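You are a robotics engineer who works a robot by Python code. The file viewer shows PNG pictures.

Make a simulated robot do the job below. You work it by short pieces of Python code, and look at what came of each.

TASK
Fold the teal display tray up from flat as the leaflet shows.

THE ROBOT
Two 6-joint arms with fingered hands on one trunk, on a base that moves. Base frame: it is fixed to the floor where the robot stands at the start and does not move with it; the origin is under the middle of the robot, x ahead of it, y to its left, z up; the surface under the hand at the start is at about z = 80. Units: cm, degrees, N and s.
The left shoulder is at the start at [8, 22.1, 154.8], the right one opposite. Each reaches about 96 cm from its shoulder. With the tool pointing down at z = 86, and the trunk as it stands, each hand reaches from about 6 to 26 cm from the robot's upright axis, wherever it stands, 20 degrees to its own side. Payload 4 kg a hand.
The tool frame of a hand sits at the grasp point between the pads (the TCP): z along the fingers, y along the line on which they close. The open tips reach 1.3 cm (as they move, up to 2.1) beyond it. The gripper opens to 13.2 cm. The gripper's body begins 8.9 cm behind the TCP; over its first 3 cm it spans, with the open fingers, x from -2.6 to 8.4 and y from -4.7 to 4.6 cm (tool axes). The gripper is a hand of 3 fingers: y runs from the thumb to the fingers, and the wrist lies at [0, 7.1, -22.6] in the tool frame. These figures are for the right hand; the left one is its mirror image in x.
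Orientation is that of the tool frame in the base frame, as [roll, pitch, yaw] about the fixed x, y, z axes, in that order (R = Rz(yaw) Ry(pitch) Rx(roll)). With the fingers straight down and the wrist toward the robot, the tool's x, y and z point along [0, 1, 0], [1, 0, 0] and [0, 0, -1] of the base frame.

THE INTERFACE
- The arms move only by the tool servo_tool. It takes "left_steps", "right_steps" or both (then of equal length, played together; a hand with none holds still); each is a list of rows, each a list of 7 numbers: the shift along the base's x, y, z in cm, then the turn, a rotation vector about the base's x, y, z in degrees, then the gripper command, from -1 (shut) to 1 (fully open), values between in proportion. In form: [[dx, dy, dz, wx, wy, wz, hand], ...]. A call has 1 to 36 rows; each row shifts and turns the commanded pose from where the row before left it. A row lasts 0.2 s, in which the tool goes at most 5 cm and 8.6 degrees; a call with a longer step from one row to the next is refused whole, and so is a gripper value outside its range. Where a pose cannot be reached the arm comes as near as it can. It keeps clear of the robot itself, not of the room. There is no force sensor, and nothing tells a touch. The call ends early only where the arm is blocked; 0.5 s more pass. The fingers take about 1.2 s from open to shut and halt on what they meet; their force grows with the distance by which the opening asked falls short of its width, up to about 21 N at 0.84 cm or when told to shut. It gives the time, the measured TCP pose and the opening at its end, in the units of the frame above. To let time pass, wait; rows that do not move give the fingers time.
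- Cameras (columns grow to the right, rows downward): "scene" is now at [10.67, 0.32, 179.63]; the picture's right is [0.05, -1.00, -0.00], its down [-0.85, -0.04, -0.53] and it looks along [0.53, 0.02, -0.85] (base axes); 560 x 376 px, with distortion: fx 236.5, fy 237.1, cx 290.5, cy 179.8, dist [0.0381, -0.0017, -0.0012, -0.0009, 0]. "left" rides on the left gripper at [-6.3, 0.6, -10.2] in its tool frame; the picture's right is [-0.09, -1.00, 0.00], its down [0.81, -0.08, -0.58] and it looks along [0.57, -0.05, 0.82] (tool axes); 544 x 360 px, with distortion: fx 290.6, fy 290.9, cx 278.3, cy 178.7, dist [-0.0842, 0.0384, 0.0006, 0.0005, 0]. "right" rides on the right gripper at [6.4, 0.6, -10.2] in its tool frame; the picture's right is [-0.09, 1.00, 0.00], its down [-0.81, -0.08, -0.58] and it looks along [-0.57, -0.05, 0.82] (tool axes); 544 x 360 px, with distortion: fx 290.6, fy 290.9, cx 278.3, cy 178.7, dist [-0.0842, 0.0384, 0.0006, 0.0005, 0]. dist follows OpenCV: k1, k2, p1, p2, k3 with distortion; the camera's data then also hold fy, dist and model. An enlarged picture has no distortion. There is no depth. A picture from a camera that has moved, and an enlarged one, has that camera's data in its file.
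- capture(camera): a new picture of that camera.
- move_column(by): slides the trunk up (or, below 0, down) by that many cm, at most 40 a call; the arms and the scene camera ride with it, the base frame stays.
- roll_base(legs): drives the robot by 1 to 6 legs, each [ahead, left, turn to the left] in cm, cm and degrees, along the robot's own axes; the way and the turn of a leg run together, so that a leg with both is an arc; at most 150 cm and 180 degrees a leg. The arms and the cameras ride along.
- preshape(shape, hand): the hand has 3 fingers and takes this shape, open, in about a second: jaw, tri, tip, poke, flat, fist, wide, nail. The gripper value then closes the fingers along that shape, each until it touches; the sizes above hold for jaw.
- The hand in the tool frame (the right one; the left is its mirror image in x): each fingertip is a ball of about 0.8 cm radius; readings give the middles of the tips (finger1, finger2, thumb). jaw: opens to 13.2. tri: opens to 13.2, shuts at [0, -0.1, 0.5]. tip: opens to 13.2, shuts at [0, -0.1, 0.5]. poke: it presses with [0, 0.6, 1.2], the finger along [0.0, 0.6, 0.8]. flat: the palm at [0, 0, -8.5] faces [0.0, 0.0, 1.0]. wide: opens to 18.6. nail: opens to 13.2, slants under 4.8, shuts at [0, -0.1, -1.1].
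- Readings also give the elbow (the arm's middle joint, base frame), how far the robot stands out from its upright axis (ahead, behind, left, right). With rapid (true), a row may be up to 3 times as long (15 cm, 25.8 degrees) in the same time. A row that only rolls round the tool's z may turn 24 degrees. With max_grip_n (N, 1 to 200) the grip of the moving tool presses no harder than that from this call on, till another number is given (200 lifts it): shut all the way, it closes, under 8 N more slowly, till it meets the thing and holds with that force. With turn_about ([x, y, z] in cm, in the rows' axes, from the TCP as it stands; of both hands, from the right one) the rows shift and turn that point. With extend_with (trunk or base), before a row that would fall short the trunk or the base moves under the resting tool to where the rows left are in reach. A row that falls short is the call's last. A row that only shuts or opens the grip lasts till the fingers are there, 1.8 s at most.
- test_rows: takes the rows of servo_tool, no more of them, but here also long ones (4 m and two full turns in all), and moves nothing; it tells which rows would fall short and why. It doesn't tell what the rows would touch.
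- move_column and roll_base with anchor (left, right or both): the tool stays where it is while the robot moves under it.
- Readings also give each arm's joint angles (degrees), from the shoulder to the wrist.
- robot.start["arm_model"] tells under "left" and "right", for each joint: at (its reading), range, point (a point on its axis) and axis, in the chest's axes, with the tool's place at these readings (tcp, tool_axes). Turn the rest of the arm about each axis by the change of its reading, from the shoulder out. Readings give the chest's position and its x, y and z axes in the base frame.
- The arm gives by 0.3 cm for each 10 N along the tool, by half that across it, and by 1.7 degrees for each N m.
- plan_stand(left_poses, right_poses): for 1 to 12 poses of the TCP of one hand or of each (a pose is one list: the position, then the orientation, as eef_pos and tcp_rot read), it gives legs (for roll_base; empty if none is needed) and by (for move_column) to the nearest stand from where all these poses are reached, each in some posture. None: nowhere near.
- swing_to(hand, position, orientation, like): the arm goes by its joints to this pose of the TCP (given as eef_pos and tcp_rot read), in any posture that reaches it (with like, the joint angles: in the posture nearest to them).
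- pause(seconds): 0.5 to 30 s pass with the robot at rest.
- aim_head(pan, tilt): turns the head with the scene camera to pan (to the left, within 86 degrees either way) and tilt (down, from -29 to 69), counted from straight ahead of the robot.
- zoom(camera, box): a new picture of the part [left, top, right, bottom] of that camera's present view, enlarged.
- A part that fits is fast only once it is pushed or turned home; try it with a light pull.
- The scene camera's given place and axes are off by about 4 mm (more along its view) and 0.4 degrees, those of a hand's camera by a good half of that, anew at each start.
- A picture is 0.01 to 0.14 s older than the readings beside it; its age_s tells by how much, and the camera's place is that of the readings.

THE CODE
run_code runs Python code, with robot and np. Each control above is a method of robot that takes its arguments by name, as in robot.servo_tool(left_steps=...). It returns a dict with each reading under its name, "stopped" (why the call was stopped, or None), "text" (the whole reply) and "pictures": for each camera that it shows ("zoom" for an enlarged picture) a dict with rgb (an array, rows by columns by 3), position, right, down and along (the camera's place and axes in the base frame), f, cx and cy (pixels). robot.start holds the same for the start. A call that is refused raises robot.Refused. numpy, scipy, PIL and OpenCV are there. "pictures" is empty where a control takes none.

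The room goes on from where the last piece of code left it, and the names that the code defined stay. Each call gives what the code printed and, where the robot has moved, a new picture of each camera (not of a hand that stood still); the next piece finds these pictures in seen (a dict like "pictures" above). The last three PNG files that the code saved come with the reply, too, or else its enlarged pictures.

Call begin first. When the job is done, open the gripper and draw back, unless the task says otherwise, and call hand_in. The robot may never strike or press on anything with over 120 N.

Request:
begin()

```text
The code runs in /workdir/runs/start0.
time_s: 0.0
left_eef_pos: [72.89, 21.97, 101.76]
left_tcp_rot: [151.4, 0.0, 90.0]
left_width: 13.2
left_shape: jaw
left_fingertips: [[-1.2, 7.34, 0.5], [1.24, 7.41, 0.55], [0.04, -7.57, 0.39]]
left_joint angles: [0.0, 36.6, 0.0, 56.7, 0.0, -104.6, 0.0]
left_elbow: [33.36, 21.97, 126.88]
right_eef_pos: [65.36, -21.34, 99.65]
right_tcp_rot: [-179.9, 0.1, 90.0]
right_width: 13.19
right_shape: jaw
right_fingertips: [[1.15, 7.39, 0.52], [-1.28, 7.41, 0.56], [-0.08, -7.5, 0.43]]
right_joint angles: [-0.6, 51.3, 0.0, 24.8, 0.4, -116.0, 0.7]
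right_elbow: [39.71, -21.68, 134.34]
trunk travel left (down, up): [-80.1, 3.9]
robot x, y, heading: [0.03, -0.03, 0.1]
stands out: [80.7, 29.0, 29.3, 29.3]
chest position: [0.61, 0.03, 154.79]
chest axes: [[1.0, 0.0, -0.0038], [0.0, 1.0, 0.0], [0.0038, 0.0, 1.0]]
head pan, tilt: [2.6, 57.7]
at 0 s; pictures: scene, right, left
```

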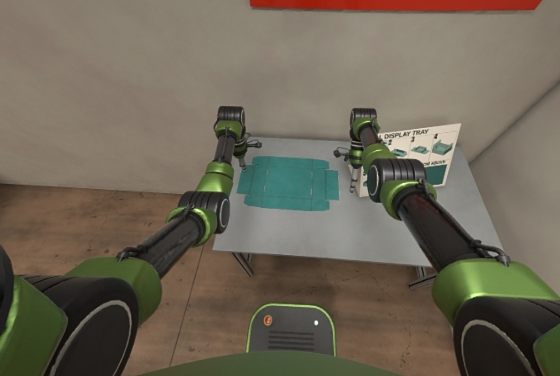

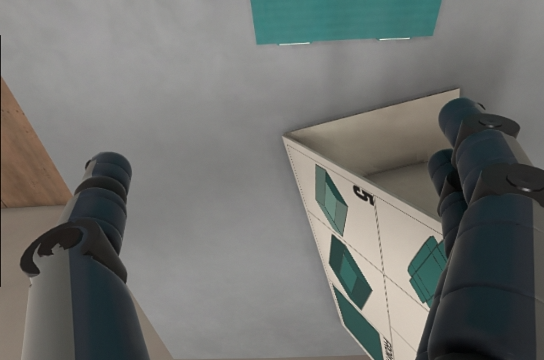

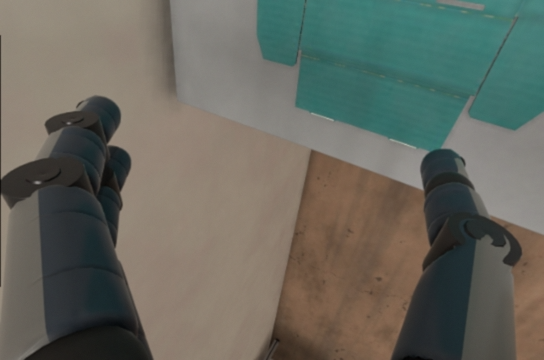

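```python
print(robot.start.keys())
for k,v in robot.start.items():
    if k not in('pictures',): print(k, ':', v)
r=robot.zoom(camera='scene',box=[355,110,475,210])
r=robot.zoom(camera='scene',box=[225,140,355,225])
```

```text
dict_keys(['stopped', 'text', 'time_s', 'left_eef_pos', 'left_tcp_rot', 'left_width', 'left_shape', 'left_fingertips', 'left_joint angles', 'left_elbow', 'right_eef_pos', 'right_tcp_rot', 'right_width', 'right_shape', 'right_fingertips', 'right_joint angles', 'right_elbow', 'trunk travel left (down, up)', 'robot x, y, heading', 'stands out', 'chest position', 'chest axes', 'head pan, tilt', 'pictures', 'arm_model'])
stopped : None
text : time_s: 0.0
left_eef_pos: [72.89, 21.97, 101.76]
left_tcp_rot: [151.4, 0.0, 90.0]
left_width: 13.2
left_shape: jaw
left_fingertips: [[-1.2, 7.34, 0.5], [1.24, 7.41, 0.55], [0.04, -7.57, 0.39]]
left_joint angles: [0.0, 36.6, 0.0, 56.7, 0.0, -104.6, 0.0]
left_elbow: [33.36, 21.97, 126.88]
right_eef_pos: [65.36, -21.34, 99.65]
right_tcp_rot: [-179.9, 0.1, 90.0]
right_width: 13.19
right_shape: jaw
right_fingertips: [[1.15, 7.39, 0.52], [-1.28, 7.41, 0.56], [-0.08, -7.5, 0.43]]
right_joint angles: [-0.6, 51.3, 0.0, 24.8, 0.4, -116.0, 0.7]
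right_elbow: [39.71, -21.68, 134.34]
trunk travel left (down, up): [-80.1, 3.9]
robot x, y, heading: [0.03, -0.03, 0.1]
stands out: [80.7, 29.0, 29.3, 29.3]
chest position: [0.61, 0.03, 154.79]
chest axes: [[1.0, 0.0, -0.0038], [0.0, 1.0, 0.0], [0.0038, 0.0, 1.0]]
head pan, tilt: [2.6, 57.7]
time_s : 0.0
left_eef_pos : [72.89, 21.97, 101.76]
left_tcp_rot : [151.4, 0.0, 90.0]
left_width : 13.2
left_shape : jaw
left_fingertips : [[-1.2, 7.34, 0.5], [1.24, 7.41, 0.55], [0.04, -7.57, 0.39]]
left_joint angles : [0.0, 36.6, 0.0, 56.7, 0.0, -104.6, 0.0]
left_elbow : [33.36, 21.97, 126.88]
right_eef_pos : [65.36, -21.34, 99.65]
right_tcp_rot : [-179.9, 0.1, 90.0]
right_width : 13.19
right_shape : jaw
right_fingertips : [[1.15, 7.39, 0.52], [-1.28, 7.41, 0.56], [-0.08, -7.5, 0.43]]
right_joint angles : [-0.6, 51.3, 0.0, 24.8, 0.4, -116.0, 0.7]
right_elbow : [39.71, -21.68, 134.34]
trunk travel left (down, up) : [-80.1, 3.9]
robot x, y, heading : [0.03, -0.03, 0.1]
stands out : [80.7, 29.0, 29.3, 29.3]
chest position : [0.61, 0.03, 154.79]
chest axes : [[1.0, 0.0, -0.0038], [0.0, 1.0, 0.0], [0.0038, 0.0, 1.0]]
head pan, tilt : [2.6, 57.7]
arm_model : {'left': {'at': [0.0, 36.64, 0.0, 56.72, 0.0, -104.56, -0.01], 'range': [[-107.0, 107.0], [-66.0, 124.0], [0.0, 0.0], [2.0, 147.0], [-164.0, 164.0], [-115.0, 115.0], [-172.0, 172.0]], 'point': [[7.36, 22.08, 10.4], [7.4, 22.08, 0.04], [14.15, 22.08, -8.96], [32.93, 22.08, -27.68], [44.09, 22.08, -30.79], [67.31, 22.08, -29.34], [65.97, 22.08, -36.21]], 'axis': [[-0.0038, 0.0, 1.0], [-0.0001, -1.0, 0.0], [0.0, 0.0, 0.0], [-0.0001, -1.0, 0.0], [-0.998, 0.0001, -0.0624], [0.0, -1.0, -0.0001], [0.1904, -0.0001, 0.9817]], 'slides': [False, False, False, False, False, False, False], 'tcp': [72.07, 22.08, -52.49], 'tool_axes': [[0.0001, 1.0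, 0.0001], [0.8744, -0.0002, 0.4852], [0.4852, 0.0, -0.8744]]}, 'right': {'at': [-0.62, 51.31, 0.0, 24.79, 0.44, -115.97, 0.67], 'range': [[-107.0, 107.0], [-66.0, 124.0], [0.0, 0.0], [2.0, 147.0], [-164.0, 164.0], [-115.0, 115.0], [-172.0, 172.0]], 'point': [[7.36, -22.09, 10.4], [7.4, -22.09, 0.04], [16.21, -21.99, -6.96], [39.12, -21.74, -20.31], [48.86, -21.64, -26.59], [71.45, -21.39, -32.09], [66.99, -21.39, -37.48]], 'axis': [[0.0038, 0.0, -1.0], [0.0108, -0.9999, 0.0], [0.0, 0.0, 0.0], [0.0108, -0.9999, 0.0], [0.9716, 0.0105, -0.2365], [0.009, -0.9999, -0.0075], [-0.6381, 0.0, -0.7699]], 'slides': [False, False, False, False, False, False, False], 'tcp': [64.52, -21.39, -54.69], 'tool_axes': [[0.0, 1.0, 0.0], [1.0, 0.0, 0.006], [0.006, 0.0, -1.0]]}}
at 0 s; pictures: 002_zoom.png, 003_zoom.png
```

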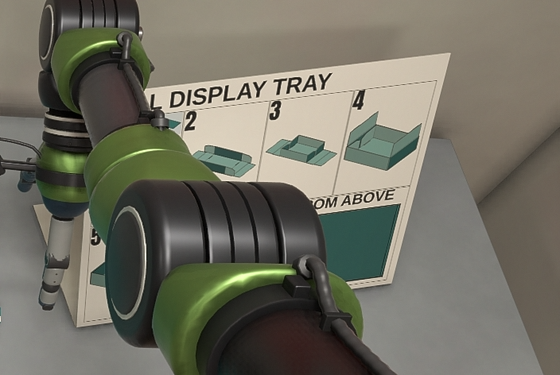

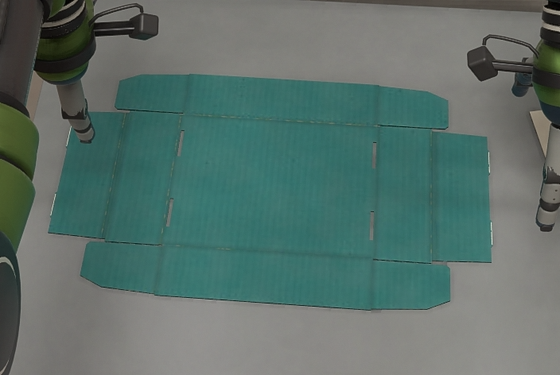

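```python
import numpy as np, cv2
from scipy.spatial.transform import Rotation as Rot
from PIL import Image
S=dict(robot.start)
def upd(r):
    for k,v in r.items():
        if k not in('pictures','text','stopped'): S[k]=v
    if r.get('stopped'): print('STOPPED:',r['stopped'])
    return r
def pos(h): return np.array(S[h+'_eef_pos'],float)
def rot(h): return Rot.from_euler('xyz',S[h+'_tcp_rot'],degrees=True)
rows=[[-1,1.5,3,0,0,0,1]]*5
print(robot.test_rows(right_steps=rows)['text'])
r=upd(robot.servo_tool(right_steps=rows))
print(r['text'])
```

```text
right hand would fall short: row 1, 2, 3, 4, 5 (row 1: joint 5 at its end (1 is at the shoulder); short by 3.5 cm and 0.0 degrees; no clear posture reaches the last pose from here; with extend_with the robot looks for a place from which the rows are in reach)
right fingertips at the last pose, as now bent (base frame): [[67.4, -12.7, 114.3], [67.4, -15.1, 114.3], [52.5, -13.9, 114.4]]
time_s: 0.9
left_eef_pos: [72.89, 21.97, 101.74]
left_tcp_rot: [151.5, 0.1, 89.9]
left_width: 13.2
left_shape: jaw
left_fingertips: [[-1.2, 7.34, 0.5], [1.24, 7.41, 0.55], [0.04, -7.57, 0.39]]
left_joint angles: [0.0, 36.7, 0.0, 56.6, 0.0, -104.6, 0.0]
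left_elbow: [33.49, 22.04, 126.88]
right_eef_pos: [65.22, -21.35, 99.75]
right_tcp_rot: [-179.8, 0.1, 90.0]
right_width: 13.19
right_shape: jaw
right_fingertips: [[1.15, 7.39, 0.52], [-1.28, 7.41, 0.56], [-0.08, -7.5, 0.43]]
right_joint angles: [-0.7, 51.4, 0.0, 24.8, 0.5, -116.1, 0.8]
right_elbow: [39.76, -21.8, 134.36]
right hand out of reach, approached as far as the arm can: row 1 (row 1: joint 5 at its end (1 is at the shoulder); short by 3.6 cm and 0.0 degrees)
right joints allow a turn about the tool's z of: [170.0, -170.0]
trunk travel left (down, up): [-80.1, 3.9]
robot x, y, heading: [0.03, -0.03, 0.1]
stands out: [80.7, 29.0, 29.3, 29.3]
chest position: [0.6, 0.03, 154.79]
chest axes: [[1.0, 0.0, -0.0038], [0.0, 1.0, 0.0], [0.0038, 0.0, 1.0]]
head pan, tilt: [2.6, 57.7]
at 1 s; pictures: scene
```

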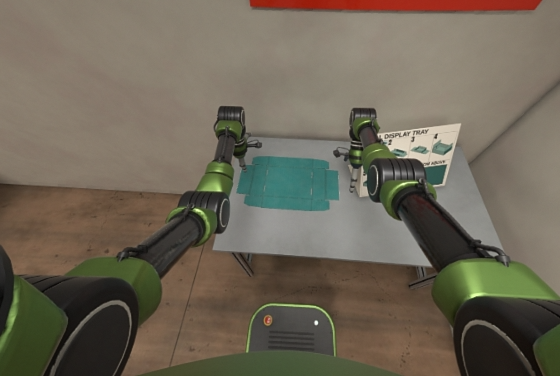

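```python
AM=robot.start['arm_model']
def chestT():
    A=np.array(S['chest axes']).T  # columns = axes
    return A,np.array(S['chest position'])
def fk_chest(h,q):
    m=AM[h]; R=np.eye(3); t=np.zeros(3); pts=[]
    for i in range(7):
        ax=np.array(m['axis'][i]); p=np.array(m['point'][i])
        pts.append(R@p+t)
        if np.linalg.norm(ax)<.5: continue
        Ri=Rot.from_rotvec(ax/np.linalg.norm(ax)*np.radians(q[i]-m['at'][i])).as_matrix()
        t=t+R@(p-Ri@p); R=R@Ri
    return R@np.array(m['tcp'])+t, R@np.array(m['tool_axes']).T, pts
def fk(h,q,A=None,c=None):
    if A is None: A,c=chestT()
    p,R,pts=fk_chest(h,q)
    return A@p+c, A@R, [A@x+c for x in pts]
for h in('left','right'):
    p,R,pts=fk(h,S[h+'_joint angles']); print(p,Rot.from_matrix(R).as_euler('xyz',degrees=True)); print(np.round(pts,1))
rows=[[0,2,2,0,-5,0,1]]*7
print(robot.test_rows(right_steps=rows)['text'])
```

```text
[ 72.45731707  22.11158621 102.00866003] [ 1.51292057e+02 -7.56548384e-03  9.00019044e+01]
[[  8.   22.1 165.2]
 [  8.   22.1 154.8]
 [ 14.7  22.1 145.8]
 [ 33.5  22.1 127. ]
 [ 44.6  22.1 123.8]
 [ 67.8  22.1 125.2]
 [ 66.4  22.1 118.3]]
[ 64.9518931  -21.2759615   99.96469222] [1.79904614e+02 2.52111994e-02 8.99669353e+01]
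[[  8.  -22.1 165.2]
 [  8.  -22.1 154.8]
 [ 16.8 -21.9 147.8]
 [ 39.7 -21.7 134.4]
 [ 49.4 -21.6 128.1]
 [ 72.  -21.3 122.5]
 [ 67.5 -21.3 117.2]]
right hand would fall short: row 1, 2, 3, 4, 5, 6, 7 (row 1: joint 5 at its end (1 is at the shoulder); short by 2.8 cm and 5.0 degrees; no clear posture reaches the last pose from here; it does with the base -10.0 cm ahead and 0.0 to the left; it does with the tool turned by [9.0, -11.0, 6.0] degrees about the base axes; with extend_with the robot looks for a place from which the rows are in reach)
right fingertips at the last pose, as now bent (base frame): [[71.6, -6.1, 117.6], [71.6, -8.5, 117.6], [59.4, -7.4, 109.1]]
at 1 s; pictures: scene
```

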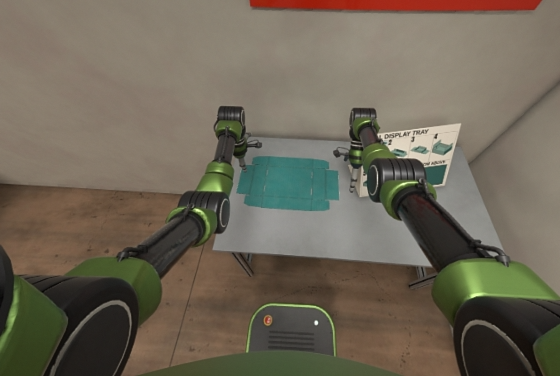

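```python
from scipy.optimize import least_squares
IDX=[0,1,3,4,5,6]
def ik(h,p,R,q0=None,A=None,c=None,margin=1.0):
    if q0 is None: q0=S[h+'_joint angles']
    q0=np.array(q0,float); rg=np.array(AM[h]['range'])[IDX]
    lo=rg[:,0]+margin; hi=rg[:,1]-margin
    if not isinstance(R,np.ndarray): R=R.as_matrix()
    def f(x):
        q=np.zeros(7); q[IDX]=x
        pp,RR,_=fk(h,q,A,c)
        return np.r_[pp-p, 30*Rot.from_matrix(RR@R.T).as_rotvec()]
    s=least_squares(f,np.clip(q0[IDX],lo+1e-3,hi-1e-3),bounds=(lo,hi),x_scale=10,max_nfev=60)
    q=np.zeros(7); q[IDX]=s.x
    return q,np.linalg.norm(s.fun)
p=pos('right');R=rot('right')
for d,a in [([1,0,0],-5),([2,0,0],-5),([4,0,1],-10),([8,0,3],-20),([8,5,8],-35),([5,15,10],-35)]:
    print(d,a,ik('right',p+d,Rot.from_rotvec([0,a,0],degrees=True)*R))
rows=[[2,0.5,0.7,0,-5,0,1]]*4+[[0,2,2,0,-5,0,1]]*4
print(robot.test_rows(right_steps=rows)['text'])
```

```text
[1, 0, 0] -5 (array([  -0.67030208,   49.12323338,    0.        ,   29.51715837,
          0.33717537, -114.        ,    0.75129036]), np.float64(0.23651678543033153))
[2, 0, 0] -5 (array([  -0.65963387,   53.55138117,    0.        ,   21.01206754,
          0.32054646, -109.76050117,    0.71307947]), np.float64(5.985206205150036e-14))
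[4, 0, 1] -10 (array([  -0.65999339,   50.40455937,    0.        ,   29.64234493,
          0.27010193, -110.24421478,    0.729345  ]), np.float64(3.1991523052037823e-14))
[8, 0, 3] -20 (array([  -0.66126851,   47.88841835,    0.        ,   38.21855973,
          0.1559057 , -106.30492268,    0.72927087]), np.float64(5.652910993828173e-13))
[8, 5, 8] -35 (array([  -5.63841177,   34.33979562,    0.        ,   69.20810535,
          0.45591669, -108.72823698,    5.82599908]), np.float64(1.6144778512657007e-14))
[5, 15, 10] -35 (array([ -15.92904854,   33.04027397,    0.        ,   74.80056126,
          1.46382923, -112.85497492,   16.49941526]), np.float64(1.4265393383280283e-12))
every row is in reach
right fingertips at the last pose, as now bent (base frame): [[79.3, -10.1, 114.9], [79.3, -12.5, 114.9], [67.8, -11.4, 105.4]]
at 1 s; pictures: scene
```

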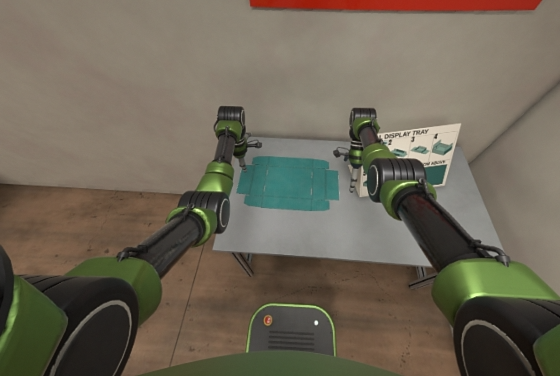

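```python
rows=[[2,0.5,0.7,0,-5,0,1]]*4+[[0,3,2,0,-5,0,1]]*4
r=upd(robot.servo_tool(right_steps=rows))
print(pos('right'),S['right_tcp_rot'],S['right_joint angles'])
r=robot.zoom(camera='scene',box=[355,115,475,210])
```

```text
[ 73.24  -7.28 110.35] [140.4, -0.1, 89.8] [-14.8, 33.8, 0.0, 73.9, 0.2, -107.8, 15.0]
at 4 s; pictures: scene, right, 012_zoom.png
```

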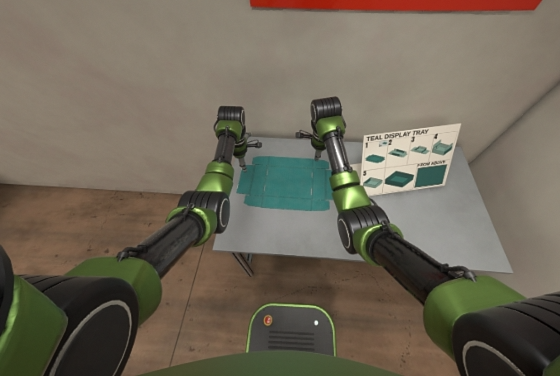

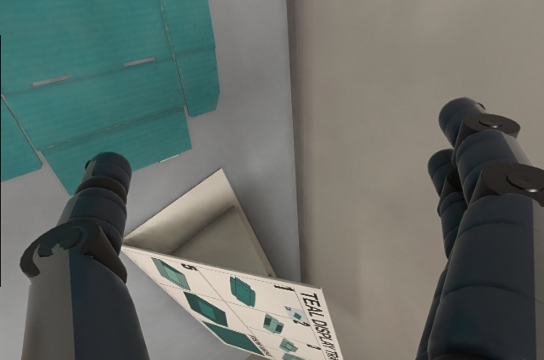

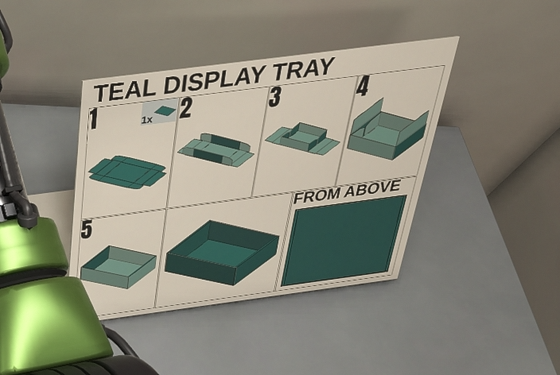

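```python
r=robot.zoom(camera='scene',box=[362,135,412,168])
r=robot.zoom(camera='scene',box=[408,128,458,162])
r=robot.zoom(camera='scene',box=[360,160,450,198])
```

```text
at 4 s; pictures: 014_zoom.png, 015_zoom.png, 016_zoom.png
```

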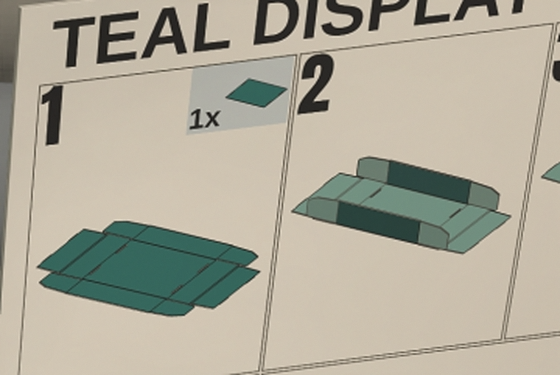

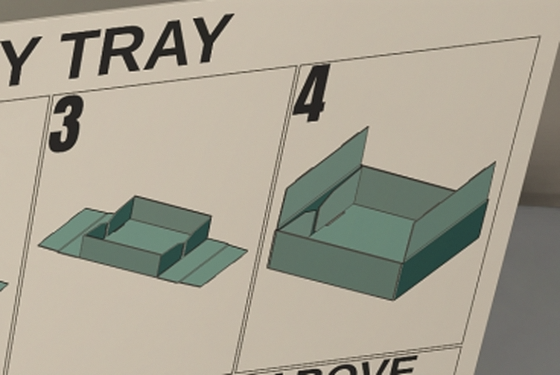

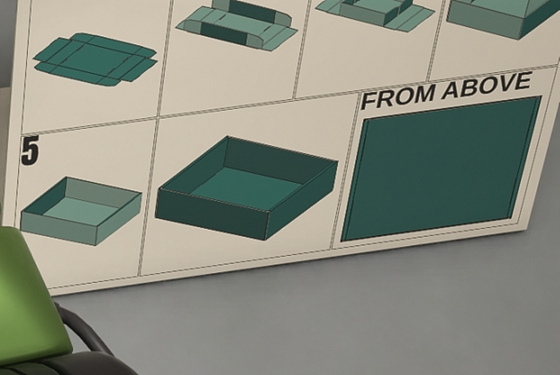

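```python
print({k:(v if k!='rgb' else v.shape) for k,v in seen['scene'].items()})
print({k:(v if k!='rgb' else v.shape) for k,v in seen['right'].items()})
def camK(P):
    K=np.array([[P['f'],0,P['cx']],[0,P.get('fy',P['f']),P['cy']],[0,0,1.]]); d=np.array(P.get('dist',[0,0,0,0,0]),float) if P.get('dist') is not None else np.zeros(5)
    Rc=np.array([P['right'],P['down'],P['along']],float)
    return K,d,Rc,np.array(P['position'],float)
def ray(P,uv):
    K,d,Rc,c=camK(P)
    n=cv2.undistortPoints(np.array([[uv]],float),K,d)[0,0]
    v=Rc.T@np.r_[n,1]; return c,v/np.linalg.norm(v)
def onz(P,uv,z):
    c,v=ray(P,uv); return c+v*(z-c[2])/v[2]
def proj(P,X):
    K,d,Rc,c=camK(P); X=np.atleast_2d(np.array(X,float))
    Y=(X-c)@Rc.T
    x=Y[:,0]/Y[:,2]; y=Y[:,1]/Y[:,2]; r2=x*x+y*y
    k1,k2,p1,p2,k3=d; f=1+k1*r2+k2*r2**2+k3*r2**3
    xd=x*f+2*p1*x*y+p2*(r2+2*x*x); yd=y*f+p1*(r2+2*y*y)+2*p2*x*y
    o=np.c_[K[0,0]*xd+K[0,2],K[1,1]*yd+K[1,2]]
    o[Y[:,2]<=0.1]=-1e4
    return o
def tri(obs):
    A=np.zeros((3,3));b=np.zeros(3);L=[]
    for P,uv in obs:
        c,v=ray(P,uv);M=np.eye(3)-np.outer(v,v);A+=M;b+=M@c;L.append((M,c))
    X=np.linalg.solve(A,b); return X,[round(float(np.linalg.norm(M@(X-c))),2) for M,c in L]
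def ortho(P,z,x0,x1,y0,y1,s=16,grid=5):
    xs=x1-np.arange(int((x1-x0)*s))/s; ys=y1-np.arange(int((y1-y0)*s))/s
    X,Y=np.meshgrid(xs,ys,indexing='ij')
    uv=proj(P,np.c_[X.ravel(),Y.ravel(),np.full(X.size,z)]).reshape(X.shape+(2,)).astype(np.float32)
    im=cv2.remap(np.ascontiguousarray(P['rgb']),uv[...,0],uv[...,1],cv2.INTER_CUBIC)
    if grid:
        for x in np.arange(np.ceil(x0/grid)*grid,x1,grid):
            r=int(round((x1-x)*s)); cv2.line(im,(0,r),(12,r),(255,255,0),1); cv2.putText(im,'%g'%x,(14,r+4),0,0.4,(255,255,0),1)
        for y in np.arange(np.ceil(y0/grid)*grid,y1,grid):
            c=int(round((y1-y)*s)); cv2.line(im,(c,0),(c,12),(255,255,0),1); cv2.putText(im,'%g'%y,(c-8,24),0,0.4,(255,255,0),1)
    return im
def save(im,n): Image.fromarray(im).save(n)
def zoom(cam,box):
    r=robot.zoom(camera=cam,box=[int(round(b)) for b in box]); return r['pictures']['zoom']
def cap(cam):
    return robot.capture(camera=cam)['pictures'][cam]
Z0=zoom('scene',[228,140,348,220]); PR0=cap('right'); PL0=cap('left')
save(ortho(Z0,80,52,92,-24,32),'o1.png'); save(ortho(PR0,80,52,92,-24,32),'o2.png'); save(ortho(PL0,80,52,92,-24,32),'o3.png')
```

```text
{'position': array([ 10.62,   0.38, 179.63]), 'right': array([ 4.56e-02, -9.99e-01,  2.00e-04]), 'down': array([-0.8463, -0.0387, -0.5313]), 'along': array([ 0.5308,  0.0241, -0.8472]), 'f': 236.5, 'cx': 290.5, 'cy': 179.8, 'fy': 237.1, 'dist': array([ 0.0381, -0.0017, -0.0012, -0.0009,  0.    ]), 'model': 'radial', 'age_s': 0.106, 'rgb': (376, 560, 3)}
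{'position': array([ 67.11,  -0.76, 118.81]), 'right': array([ 0.7668, -0.0963,  0.6346]), 'down': array([-0.4271, -0.8147,  0.3925]), 'along': array([ 0.4792, -0.5719, -0.6658]), 'f': 290.6, 'cx': 278.3, 'cy': 178.7, 'fy': 290.9, 'dist': array([-0.0842,  0.0384,  0.0006,  0.0005,  0.    ]), 'model': 'radial', 'age_s': 0.1, 'rgb': (360, 544, 3)}
at 4 s; pictures: o1.png, o2.png, o3.png
```

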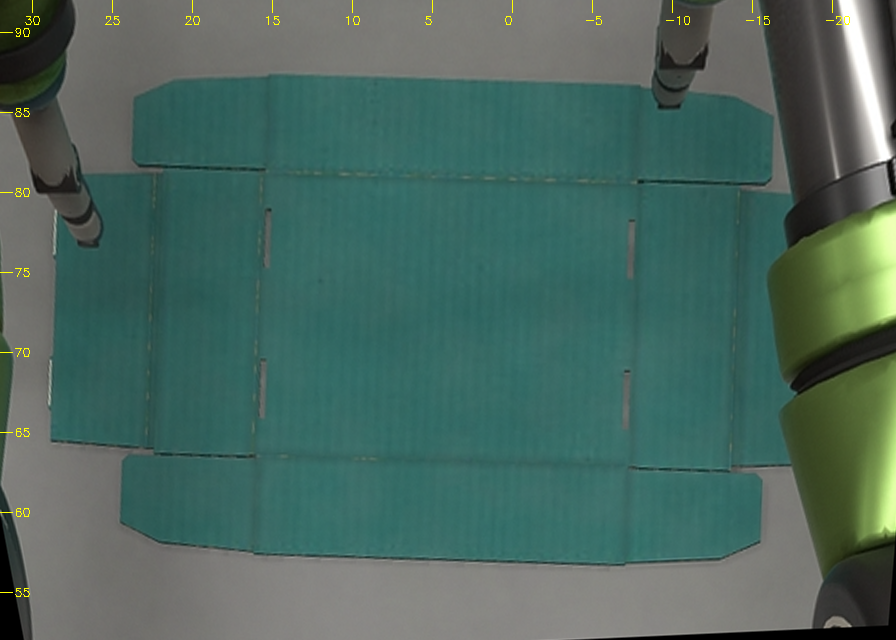

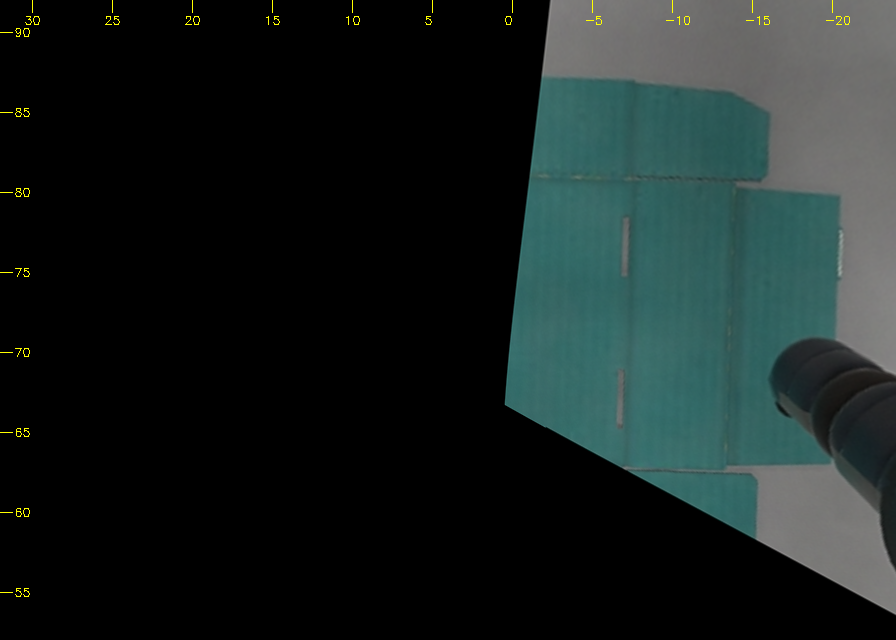

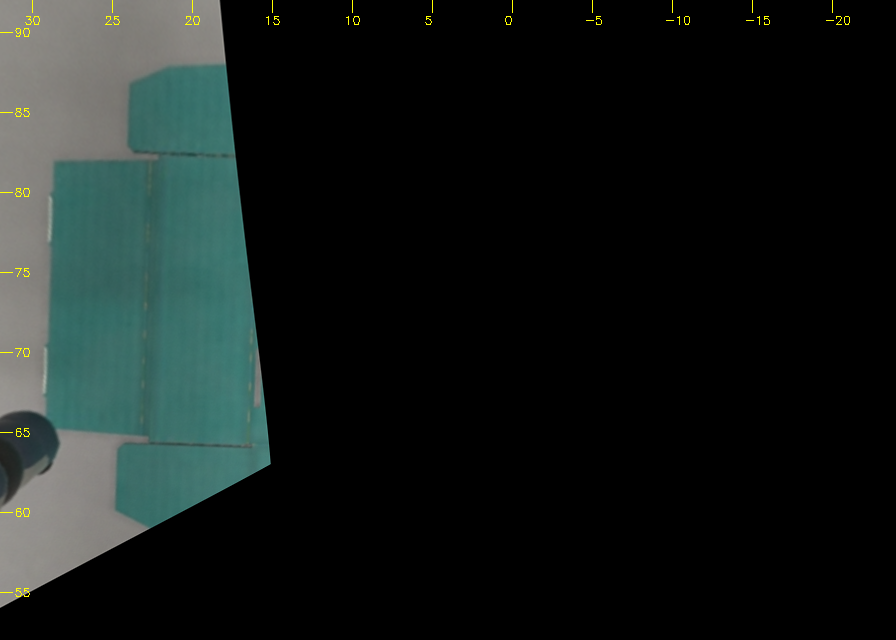

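```python
a=zoom('left',[270,30,480,170]); b=zoom('right',[20,20,230,170]); c=zoom('scene',[236,180,286,214])
```

```text
at 4 s; pictures: 020_zoom.png, 021_zoom.png, 022_zoom.png
```

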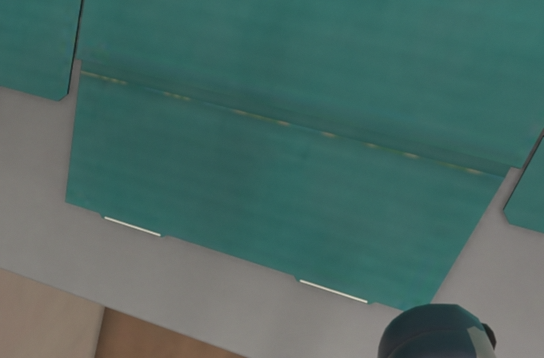

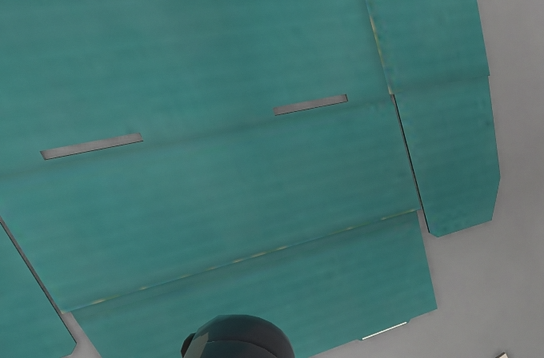

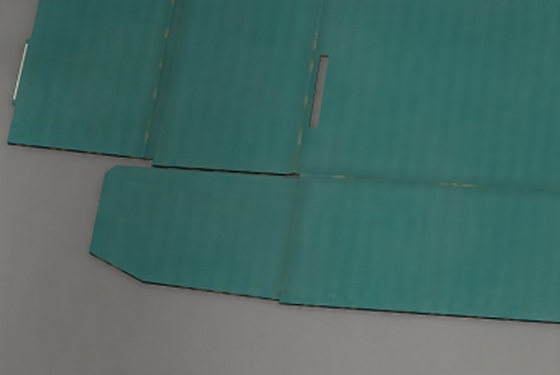

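```python
r=upd(robot.preshape(shape='nail',hand='right')); print(S['right_width'],S['right_fingertips'])
for g in [0,-0.27,-0.5,-0.75,-1]:
    r=upd(robot.servo_tool(right_steps=[[0,0,0,0,0,0,g]]*2)); print(g,S['right_width'],S['right_fingertips'])
    if g in(-0.27,-1): 
        save(cap('right')['rgb'],'n%d.png'%(abs(g)*100))
a=zoom('scene',[290,110,350,170]); save(a['rgb'],'z.png')
```

```text
13.19 [[1.15, 7.39, 0.52], [-1.28, 7.41, 0.56], [-0.08, -7.5, 0.43]]
0 6.64 [[1.18, 3.98, 0.17], [-1.17, 4.02, 0.27], [0.09, -4.19, 0.01]]
-0.27 4.69 [[1.17, 3.18, -1.08], [-1.2, 3.32, -1.19], [0.0, -3.35, -1.24]]
-0.5 3.37 [[1.19, 2.42, -1.07], [-1.27, 2.47, -1.04], [0.01, -2.58, -1.19]]
-0.75 1.69 [[1.17, 1.6, -1.21], [-1.16, 1.62, -1.25], [0.04, -1.45, -1.33]]
-1 0.0 [[1.25, 0.26, -1.35], [-1.17, 0.17, -1.28], [-0.03, -0.18, -1.53]]
at 13 s; pictures: scene, right, n27.png, n100.png, z.png
```

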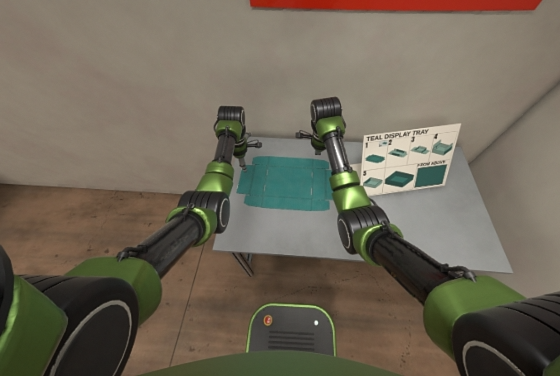

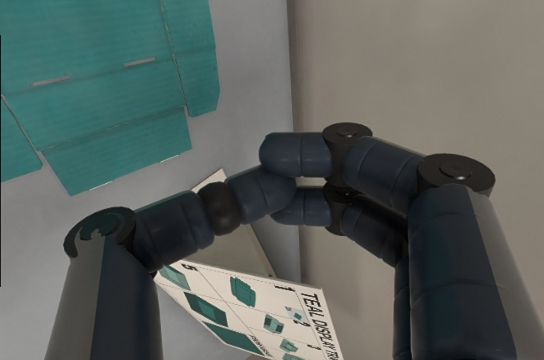

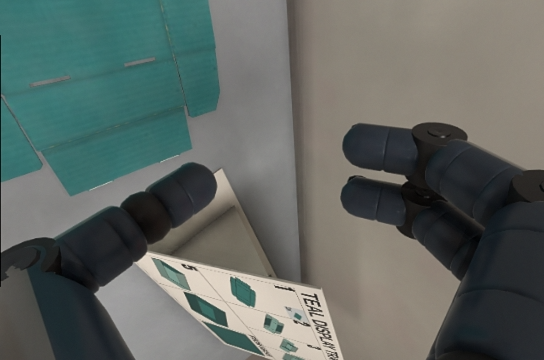

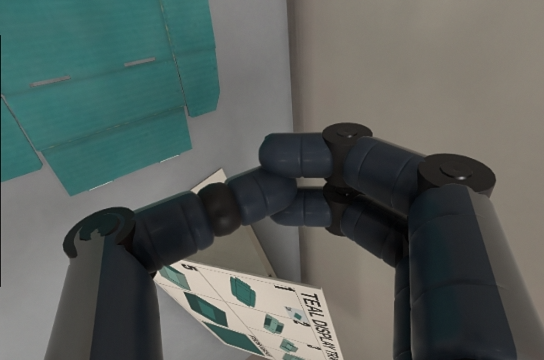

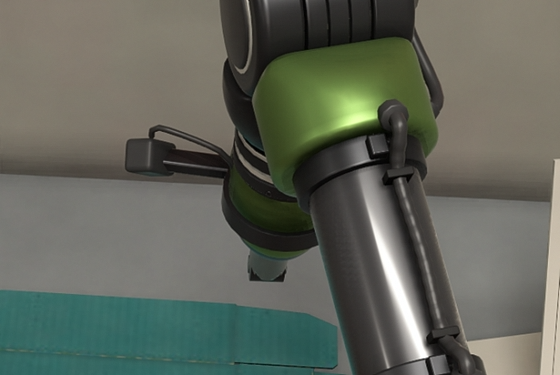

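```python
P=seen['scene']
for uv in [(215,251),(512,273),(240,137),(450,146),(372,197),(445,187),(360,163)]: print(uv,np.round(onz(P,uv,80),1))
R0=np.array([[0,1,0],[1,0,0],[0,0,-1.]]).T
def ori(yaw,lean=0,side=0):
    # yaw: heading of tool y (thumb->fingers). lean>0: tool z tilts toward the fingers' side. side: tilt about tool y
    return Rot.from_euler('z',yaw,degrees=True)*Rot.from_matrix(R0)*Rot.from_euler('x',-lean,degrees=True)*Rot.from_euler('y',side,degrees=True)
print(ori(0,30).as_euler('xyz',degrees=True))
def ik_an(h,p,R,A=None,c=None,margin=2):
    sols=[]
    if not isinstance(R,np.ndarray): R=R.as_matrix()
    for q5,q6,q7 in [(0,-70,0),(90,-70,-90),(-90,-70,90),(0,-30,150),(0,-30,-150),(90,60,0),(-90,60,0)]:
        q,e=ik(h,p,R,[0,30,0,50,q5,q6,q7],A,c,margin)
        if e<0.05 and not any(np.abs(q-s).max()<2 for s in sols): sols.append(q)
    return sols
import time
t=time.time()
for p in [(60,0,82),(72,-10,82),(85,0,82)]:
    for yaw in range(-180,180,45):
        s=ik_an('right',np.array(p,float),ori(yaw))
        print(p,yaw,[np.round(q[IDX]).astype(int).tolist() for q in s])
print(time.time()-t)
```

```text
(215, 251) [36.8 33.  80. ]
(512, 273) [ 34.3 -84.8  80. ]
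(240, 137) [99.8 32.6 80. ]
(450, 146) [ 98.2 -81.3  80. ]
(372, 197) [ 65.2 -35.8  80. ]
(445, 187) [ 72.3 -71.3  80. ]
(360, 163) [ 84.9 -32.3  80. ]
[150.   0.  90.]
(60, 0, 82) -180 [[-26, 30, 32, -35, -29, -128], [-26, 30, 32, 145, 29, 52]]
(60, 0, 82) -135 [[-20, 29, 32, 34, -29, 130], [-20, 29, 32, -146, 29, -50]]
(60, 0, 82) -90 []
(60, 0, 82) -45 []
(60, 0, 82) 0 []
(60, 0, 82) 45 []
(60, 0, 82) 90 []
(60, 0, 82) 135 []
(72, -10, 82) -180 []
(72, -10, 82) -135 []
(72, -10, 82) -90 []
(72, -10, 82) -45 []
(72, -10, 82) 0 []
(72, -10, 82) 45 []
(72, -10, 82) 90 []
(72, -10, 82) 135 []
(85, 0, 82) -180 []
(85, 0, 82) -135 []
(85, 0, 82) -90 []
(85, 0, 82) -45 []
(85, 0, 82) 0 []
(85, 0, 82) 45 []
(85, 0, 82) 90 []
(85, 0, 82) 135 []
18.29208517074585
at 13 s; pictures: none, as the robot has not moved
```

```python
def _prep(h):
    m=AM[h]; q=[0,0,0,0,0,0,0]
    p,R,pts=fk_chest(h,q)
    return dict(p0=p,R0=R,sh=pts[1],el=pts[3],wr=pts[5],wt=R.T@(pts[5]-p))
G={h:_prep(h) for h in('left','right')}
for h in G:
    print(h,{k:np.round(v,2) for k,v in G[h].items()})
    # axes at zero
    m=AM[h]; R=np.eye(3); axs=[]
    for i in range(7):
        ax=np.array(m['axis'][i]); axs.append(R@ax)
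        if np.linalg.norm(ax)<.5: continue
        R=R@Rot.from_rotvec(ax/np.linalg.norm(ax)*np.radians(-m['at'][i])).as_matrix()
    G[h]['ax']=np.array(axs); print(np.round(axs,3))
```

```text
left {'p0': array([ 16.84,  22.09, -93.45]), 'R0': array([[ 0.  ,  0.76,  0.65],
       [ 1.  , -0.  , -0.  ],
       [ 0.  ,  0.65, -0.76]]), 'sh': array([ 7.4 , 22.08,  0.04]), 'el': array([ 11.34,  22.08, -37.44]), 'wr': array([  7.67,  22.09, -71.66]), 'wt': array([  0.  ,   7.07, -22.55])}
[[-0.004  0.     1.   ]
 [-0.    -1.     0.   ]
 [ 0.     0.     0.   ]
 [-0.    -1.    -0.   ]
 [-0.004  0.     1.   ]
 [-0.    -1.    -0.   ]
 [-0.004 -0.     1.   ]]
right {'p0': array([ 16.85, -22.08, -93.44]), 'R0': array([[ 0.  ,  0.76,  0.65],
       [ 1.  , -0.  , -0.  ],
       [ 0.  ,  0.65, -0.76]]), 'sh': array([  7.4 , -22.09,   0.04]), 'el': array([ 11.35, -22.08, -37.44]), 'wr': array([  7.68, -22.08, -71.66]), 'wt': array([  0.  ,   7.07, -22.56])}
[[ 0.004  0.    -1.   ]
 [-0.    -1.    -0.   ]
 [ 0.     0.     0.   ]
 [-0.    -1.    -0.   ]
 [ 0.004  0.    -1.   ]
 [-0.    -1.    -0.   ]
 [ 0.004  0.    -1.   ]]
at 13 s; pictures: none, as the robot has not moved
```

```python
def Rz(a): c,s=np.cos(a),np.sin(a); return np.array([[c,-s,0],[s,c,0],[0,0,1]])
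def Ry(a): c,s=np.cos(a),np.sin(a); return np.array([[c,0,s],[0,1,0],[-s,0,c]])
def Rx(a): c,s=np.cos(a),np.sin(a); return np.array([[1,0,0],[0,c,-s],[0,s,c]])
A0=np.array(robot.start['chest axes']).T
U=np.array([3.8,-37.5]);F=np.array([-3.8,-34.2]); LU=np.hypot(*U);LF=np.hypot(*F)
aU=np.arctan2(U[0],-U[1]);aF=np.arctan2(F[0],-F[1])
RT0=A0@G['left']['R0']; WT=G['left']['wt']
RG=np.array(AM['left']['range'])[IDX]
def stand():
    x,y,hd=S['robot x, y, heading']; return np.array([S['chest position'][0],S['chest position'][1],S['chest position'][2],hd])
def aik(h,p,R,st=None):
    if st is None: st=stand()
    if not isinstance(R,np.ndarray): R=R.as_matrix()
    sg=1 if h=='left' else -1
    B=Rz(np.radians(st[3])); w=B.T@(np.array(p)+R@WT-st[:3])-np.array([7.4,22.08*sg,0]); R=B.T@R
    a1=np.arctan2(w[1],w[0]); d=np.hypot(w[0],w[1]); L=np.hypot(d,w[2])
    cs=(L*L-LU*LU-LF*LF)/(2*LU*LF)
    if abs(cs)>1: return []
    e=np.arccos(cs); q4=e+aU-aF
    q2=np.arctan2(d,-w[2])-np.arctan2(LF*np.sin(e),LU+LF*np.cos(e))-aU
    M=(Rz(a1)@Ry(-(q2+q4))).T@R@RT0.T   # = Rz(a5) Ry(-q6) Rz(a7)
    out=[]
    for s in(1,-1):
        b=s*np.arccos(np.clip(M[2,2],-1,1))
        a5=np.arctan2(s*M[1,2],s*M[0,2]); a7=np.arctan2(s*M[2,1],-s*M[2,0])
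        q=np.degrees([a1*sg,q2,q4,a5*sg,-b,a7*sg])
        out.append((q,float(np.minimum(q-RG[:,0],RG[:,1]-q).min())))
    return out
for h in('left','right'): print(aik(h,pos(h),rot(h)),S[h+'_joint angles'])
def scan(h,st,pts,lean=0,side=0):
    for p in pts:
        print(p,' '.join('%4d:%4s'%(y,(lambda s:'%d'%s[0][1] if s else '--')(aik(h,np.array(p,float),ori(y,lean,side),st))) for y in range(-180,180,30)))
for dx,dz in [(0,-15),(10,0),(10,-15),(10,-25),(18,0),(18,-10)]:
    print('stand',dx,dz); scan('right',np.array([0.6+dx,4,154.8+dz,0]),[(56,0,81),(72,-20,81),(72,0,81),(72,0,92),(88,0,81)])
```

```text
[(array([-1.59339939e-01,  3.81901894e+01,  5.35440525e+01,  9.89381461e-02,
       -1.03242315e+02, -2.53019978e-02]), 11.757685195887447), (array([-1.59339939e-01,  3.81901894e+01,  5.35440525e+01, -1.79901062e+02,
        1.03242315e+02,  1.79974698e+02]), -15.901061853908288)] [0.0, 36.8, 0.0, 56.5, 0.0, -104.5, 0.0]
[(array([ -14.54174439,   34.50021026,   72.15212477,    0.27754321,
       -106.90077801,   14.80964957]), 8.099221987363805), (array([ -14.54174439,   34.50021026,   72.15212477, -179.72245679,
        106.90077801, -165.19035043]), -15.722456785633995)] [-14.8, 33.7, 0.0, 74.0, 0.2, -107.8, 15.0]
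stand 0 -15
(56, 0, 81) -180:  19 -150:   4 -120:  41  -90:  30  -60:  13  -30:   0    0:  -6   30:  -7   60:  -2   90:   8  120:  23  150:  41
(72, -20, 81) -180:  -5 -150:  38 -120:  30  -90:  --  -60:  --  -30:  --    0:  --   30:  --   60:  --   90:  --  120:  33  150:  33
(72, 0, 81) -180:  18 -150:  15 -120:  24  -90:  --  -60:  --  -30:  --    0:  --   30:  --   60:  --   90:  --  120:  --  150:  23
(72, 0, 92) -180:  11 -150:   9 -120:  43  -90:  30  -60:  --  -30:  --    0:  --   30:  --   60:  --   90:  --  120:  30  150:  42
(88, 0, 81) -180:  -- -150:  -- -120:  --  -90:  --  -60:  --  -30:  --    0:  --   30:  --   60:  --   90:  --  120:  --  150:  --
stand 10 0
(56, 0, 81) -180:  39 -150:   1 -120:  52  -90:  49  -60:  32  -30:  20    0:  15   30:  14   60:  16   90:  23  120:  37  150:  55
(72, -20, 81) -180:  -2 -150:  35 -120:  --  -90:  --  -60:  --  -30:  --    0:  --   30:  --   60:  --   90:  --  120:  14  150:  36
(72, 0, 81) -180:  20 -150:  23 -120:  --  -90:  --  -60:  --  -30:  --    0:  --   30:  --   60:  --   90:  --  120:  --  150:  --
(72, 0, 92) -180:  20 -150:   9 -120:  49  -90:  40  -60:  28  -30:  --    0:  --   30:  --   60:  --   90:  18  120:  36  150:  52
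(88, 0, 81) -180:  -- -150:  -- -120:  --  -90:  --  -60:  --  -30:  --    0:  --   30:  --   60:  --   90:  --  120:  --  150:  --
stand 10 -15
(56, 0, 81) -180:  25 -150:  -1 -120:  36  -90:  28  -60:  10  -30:  -4    0: -15   30: -18   60: -13   90:   0  120:  16  150:  34
(72, -20, 81) -180:  -5 -150:  33 -120:  36  -90:  20  -60:   7  -30:   0    0:   0   30:   0   60:   8   90:  22  120:  38  150:  29
(72, 0, 81) -180:  17 -150:   8 -120:  45  -90:  33  -60:  19  -30:  12    0:  --   30:  --   60:  --   90:  16  120:  30  150:  46
(72, 0, 92) -180:  12 -150:   4 -120:  34  -90:  19  -60:   4  -30:  -9    0: -16   30: -17   60: -11   90:   0  120:  16  150:  31
(88, 0, 81) -180:  -- -150:  -- -120:  --  -90:  --  -60:  --  -30:  --    0:  --   30:  --   60:  --   90:  --  120:  --  150:  --
stand 10 -25
(56, 0, 81) -180:  19 -150:  -2 -120:  28  -90:  15  -60:  -1  -30: -17    0: -30   30: -34   60: -27   90: -13  120:   3  150:  21
(72, -20, 81) -180:  -5 -150:  26 -120:  23  -90:   7  -60:  -7  -30: -18    0: -21   30: -17   60:  -5   90:   9  120:  25  150:  22
(72, 0, 81) -180:  12 -150:   5 -120:  35  -90:  20  -60:   5  -30:  -7    0: -14   30: -15   60:  -9   90:   1  120:  17  150:  32
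(72, 0, 92) -180:   9 -150:   2 -120:  21  -90:   8  -60:  -6  -30: -20    0: -31   30: -32   60: -23   90:  -9  120:   5  150:  19
(88, 0, 81) -180:  13 -150:  14 -120:  --  -90:  --  -60:  --  -30:  --    0:  --   30:  --   60:  --   90:  --  120:  --  150:  --
stand 18 0
(56, 0, 81) -180:  48 -150:  -5 -120:  45  -90:  50  -60:  31  -30:  17    0:   8   30:   5   60:   7   90:  16  120:  30  150:  49
(72, -20, 81) -180:  -2 -150:  49 -120:  53  -90:  37  -60:  21  -30:  --    0:  --   30:  --   60:  26   90:  39  120:  54  150:  43
(72, 0, 81) -180:  34 -150:  10 -120:  50  -90:  39  -60:  --  -30:  --    0:  --   30:  --   60:  --   90:  --  120:  31  150:  46
(72, 0, 92) -180:  23 -150:   4 -120:  43  -90:  35  -60:  18  -30:   5    0:  -1   30:  -2   60:   1   90:  12  120:  27  150:  45
(88, 0, 81) -180:  -- -150:  -- -120:  --  -90:  --  -60:  --  -30:  --    0:  --   30:  --   60:  --   90:  --  120:  --  150:  --
stand 18 -10
(56, 0, 81) -180:  37 -150:  -6 -120:  35  -90:  37  -60:  18  -30:   1    0:  -9   30: -13   60: -10   90:   0  120:  16  150:  36
(72, -20, 81) -180:  -4 -150:  37 -120:  38  -90:  20  -60:   6  -30:  -2    0:  -5   30:  -1   60:   8   90:  23  120:  41  150:  31
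(72, 0, 81) -180:  23 -150:   5 -120:  44  -90:  36  -60:  19  -30:   7    0:   1   30:   0   60:   4   90:  13  120:  28  150:  46
(72, 0, 92) -180:  17 -150:   2 -120:  35  -90:  22  -60:   5  -30:  -9    0: -19   30: -21   60: -14   90:  -1  120:  14  150:  31
(88, 0, 81) -180:  23 -150:  18 -120:  --  -90:  --  -60:  --  -30:  --    0:  --   30:  --   60:  --   90:  --  120:  --  150:  --
at 13 s; pictures: none, as the robot has not moved
```

```python
GR={'left':1.0,'right':-1.0}
def asR(R): return Rot.from_matrix(R) if isinstance(R,np.ndarray) else R
def mkrows(h,way,ns):
    rows=[];p=pos(h);R=rot(h);g=GR[h];poses=[]
    for (p1,R1,g1),n in zip(way,ns):
        p1=p if p1 is None else np.array(p1,float); R1=R if R1 is None else asR(R1); g1=g if g1 is None else g1
        w=(R1*R.inv()).as_rotvec(degrees=True)
        for i in range(n):
            rows.append([float(v) for v in np.r_[(p1-p)/n,w/n,g+(g1-g)*(i+1)/n]])
            poses.append((p+(p1-p)*(i+1)/n,Rot.from_rotvec(w*(i+1)/n,degrees=True)*R))
        p,R,g=p1,R1,g1
    return rows,poses,g
def counts(ways,v,w):
    n=len(next(iter(ways.values()))); ns=[1]*n
    for h,way in ways.items():
        p=pos(h);R=rot(h)
        for i,(p1,R1,g1) in enumerate(way):
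            p1=p if p1 is None else np.array(p1,float); R1=R if R1 is None else asR(R1)
            ns[i]=max(ns[i],int(np.ceil(np.linalg.norm(p1-p)/v)),int(np.ceil(np.degrees((R1*R.inv()).magnitude())/w)))
            p,R=p1,R1
    return ns
def margins(h,poses):
    q=np.array(S[h+'_joint angles'])[IDX]; worst=99; jump=0
    for p,R in poses:
        s=aik(h,p,R)
        if not s: return -99,0,q
        qq,m=min(s,key=lambda a:np.abs(a[0]-q).sum()); jump=max(jump,np.abs(qq-q).max()); q=qq; worst=min(worst,m)
    return worst,jump,q
def st(h): print(h,np.round(pos(h),2),S[h+'_tcp_rot'],'w',S[h+'_width'],'q',np.array(S[h+'_joint angles'])[IDX])
def move(left=None,right=None,v=3,w=7,dry=False,force=False,quiet=False,**kw):
    ways={h:(x if isinstance(x,list) else [x]) for h,x in(('left',left),('right',right)) if x is not None}
    ns=counts(ways,v,w); RW={};gs={};ok=True
    for h in ways:
        RW[h],poses,gs[h]=mkrows(h,ways[h],ns); m,j,q=margins(h,poses)
        if dry or m<1 or j>30: print(h,'rows',sum(ns),'margin %.1f jump %.1f'%(m,j),np.round(q))
        if m<1 or j>30: ok=False
    if dry: return ok
    if not ok and not force: raise RuntimeError('path not reachable')
    N=sum(ns); k=int(np.ceil(N/36)); step=int(np.ceil(N/k))
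    for i in range(0,N,step):
        r=upd(robot.servo_tool(**{h+'_steps':RW[h][i:i+step] for h in ways},**kw))
        for h in ways: GR[h]=RW[h][min(N,i+step)-1][6]
        bad=[l for l in r['text'].split('\n') if 'out of reach' in l or 'blocked' in l or 'short' in l]
        if r.get('stopped') or bad:
            print(bad); 
            for h in ways: st(h)
            raise RuntimeError('move ended early')
    if not quiet:
        for h in ways: st(h)
    return r
def fromaxes(y,z):
    z=np.array(z,float);z/=np.linalg.norm(z);y=np.array(y,float);y-=z*(y@z);y/=np.linalg.norm(y)
    return Rot.from_matrix(np.c_[np.cross(y,z),y,z])
Rv=fromaxes([0,-1,0],[1,0,0.3])
move(right=((70,-8,130),Rv,-0.4),dry=True)
```

```text
right rows 16 margin 9.6 jump 11.1 [-10.   5. 101.  88. -31.  -1.]
at 13 s; pictures: none, as the robot has not moved
```

```python
move(right=((70,-8,130),Rv,-0.4))
P=cap('scene'); u=proj(P,pos('right'))[0]; print(u)
ZN=zoom('scene',[u[0]-36,u[1]-14,u[0]+36,u[1]+36])
b=zoom('right',[170,110,410,240])
print(S['right_fingertips'])
```

```text
right [ 70.09  -8.11 130.19] [1.4, -73.5, 178.3] w 3.87 q [ -9.9   4.7 102.   86.3 -30.4   0.6]
[326.73310716 102.45496867]
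[[1.15, 2.79, -1.01], [-1.17, 2.84, -1.0], [0.06, -2.89, -1.15]]
at 19 s; pictures: scene, right, 035_zoom.png, 036_zoom.png
```

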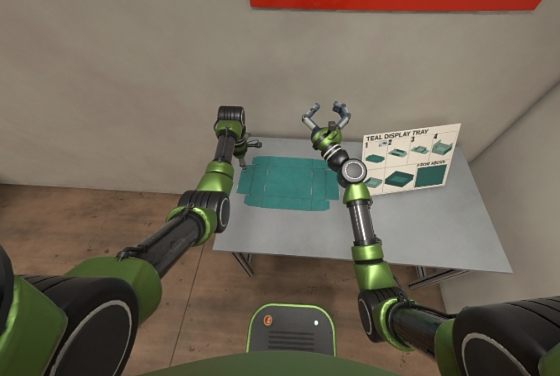

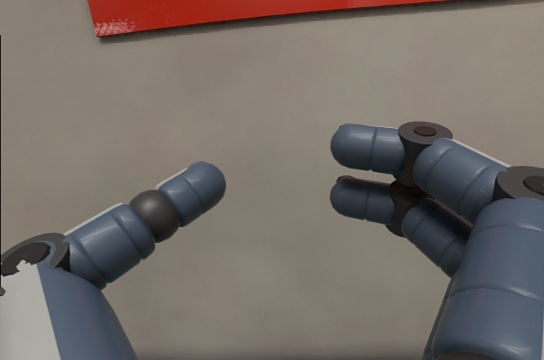

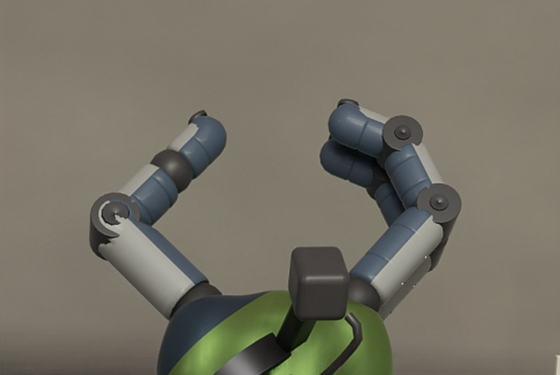

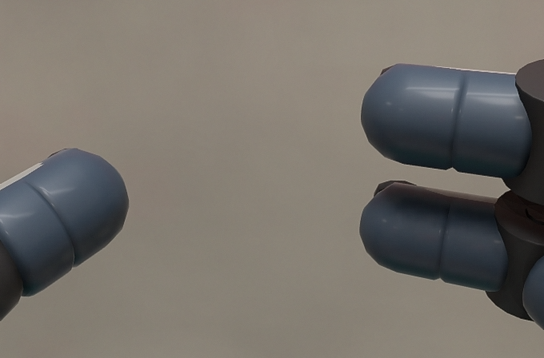

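```python
a=zoom('scene',[308,98,346,120])
print({k:(v if k!='rgb' else v.shape) for k,v in a.items()})
R=rot('right').as_matrix();p=pos('right')
im=a['rgb'].copy()
for t in S['right_fingertips']:
    u=proj(a,p+R@np.array(t))[0]; print(u); cv2.circle(im,tuple(int(x) for x in u),3,(255,0,0),-1)
save(cv2.resize(im,None,fx=2,fy=2,interpolation=cv2.INTER_CUBIC),'z.png')
print((a['position']-p)@R)
```

```text
{'position': array([ 10.5 ,   0.38, 179.64]), 'right': array([ 4.55e-02, -9.99e-01,  2.00e-04]), 'down': array([-0.846 , -0.0387, -0.5319]), 'along': array([ 0.5313,  0.0241, -0.8468]), 'f': 3499.3, 'cx': -257.6, 'cy': 1226.8, 'age_s': 0.082, 'rgb': (375, 560, 3)}
[419.1336531  106.34032229]
[403.42514644 169.36760893]
[137.10286373 134.34818216]
[ 64.40219507  -7.77455145 -43.13078158]
at 19 s; pictures: z.png
```

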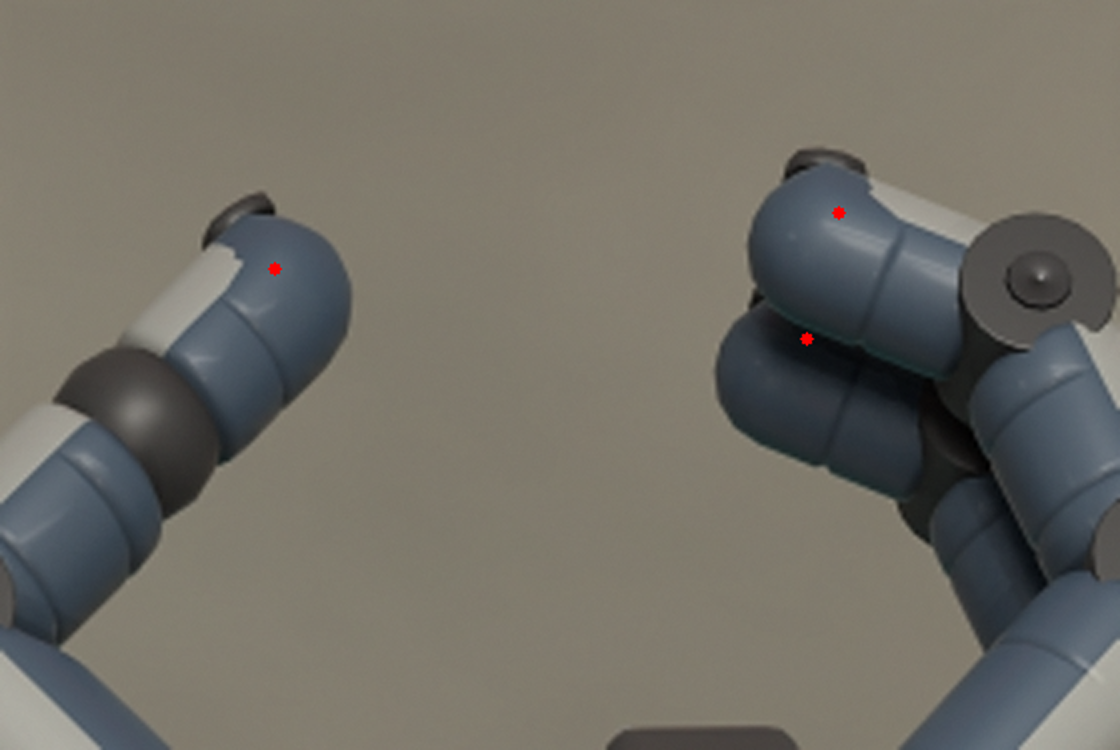

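```python
a=zoom('scene',[200,235,350,345])
P=cap('scene')
for uv,z in [((250,276),0),((250,310),25),((335,310),25),((292,304),25),((292,304),35),((412,290),0)]: print(uv,np.round(onz(P,uv,z),1))
print(S['stands out'])
```

```text
(250, 276) [41.4 30.6  0. ]
(250, 310) [19.2 23.8 25. ]
(335, 310) [ 21.4 -24.6  25. ]
(292, 304) [23.2  0.  25. ]
(292, 304) [22.4  0.1 35. ]
(412, 290) [ 37.9 -81.9   0. ]
[80.7, 29.0, 29.3, 30.3]
at 19 s; pictures: 039_zoom.png
```

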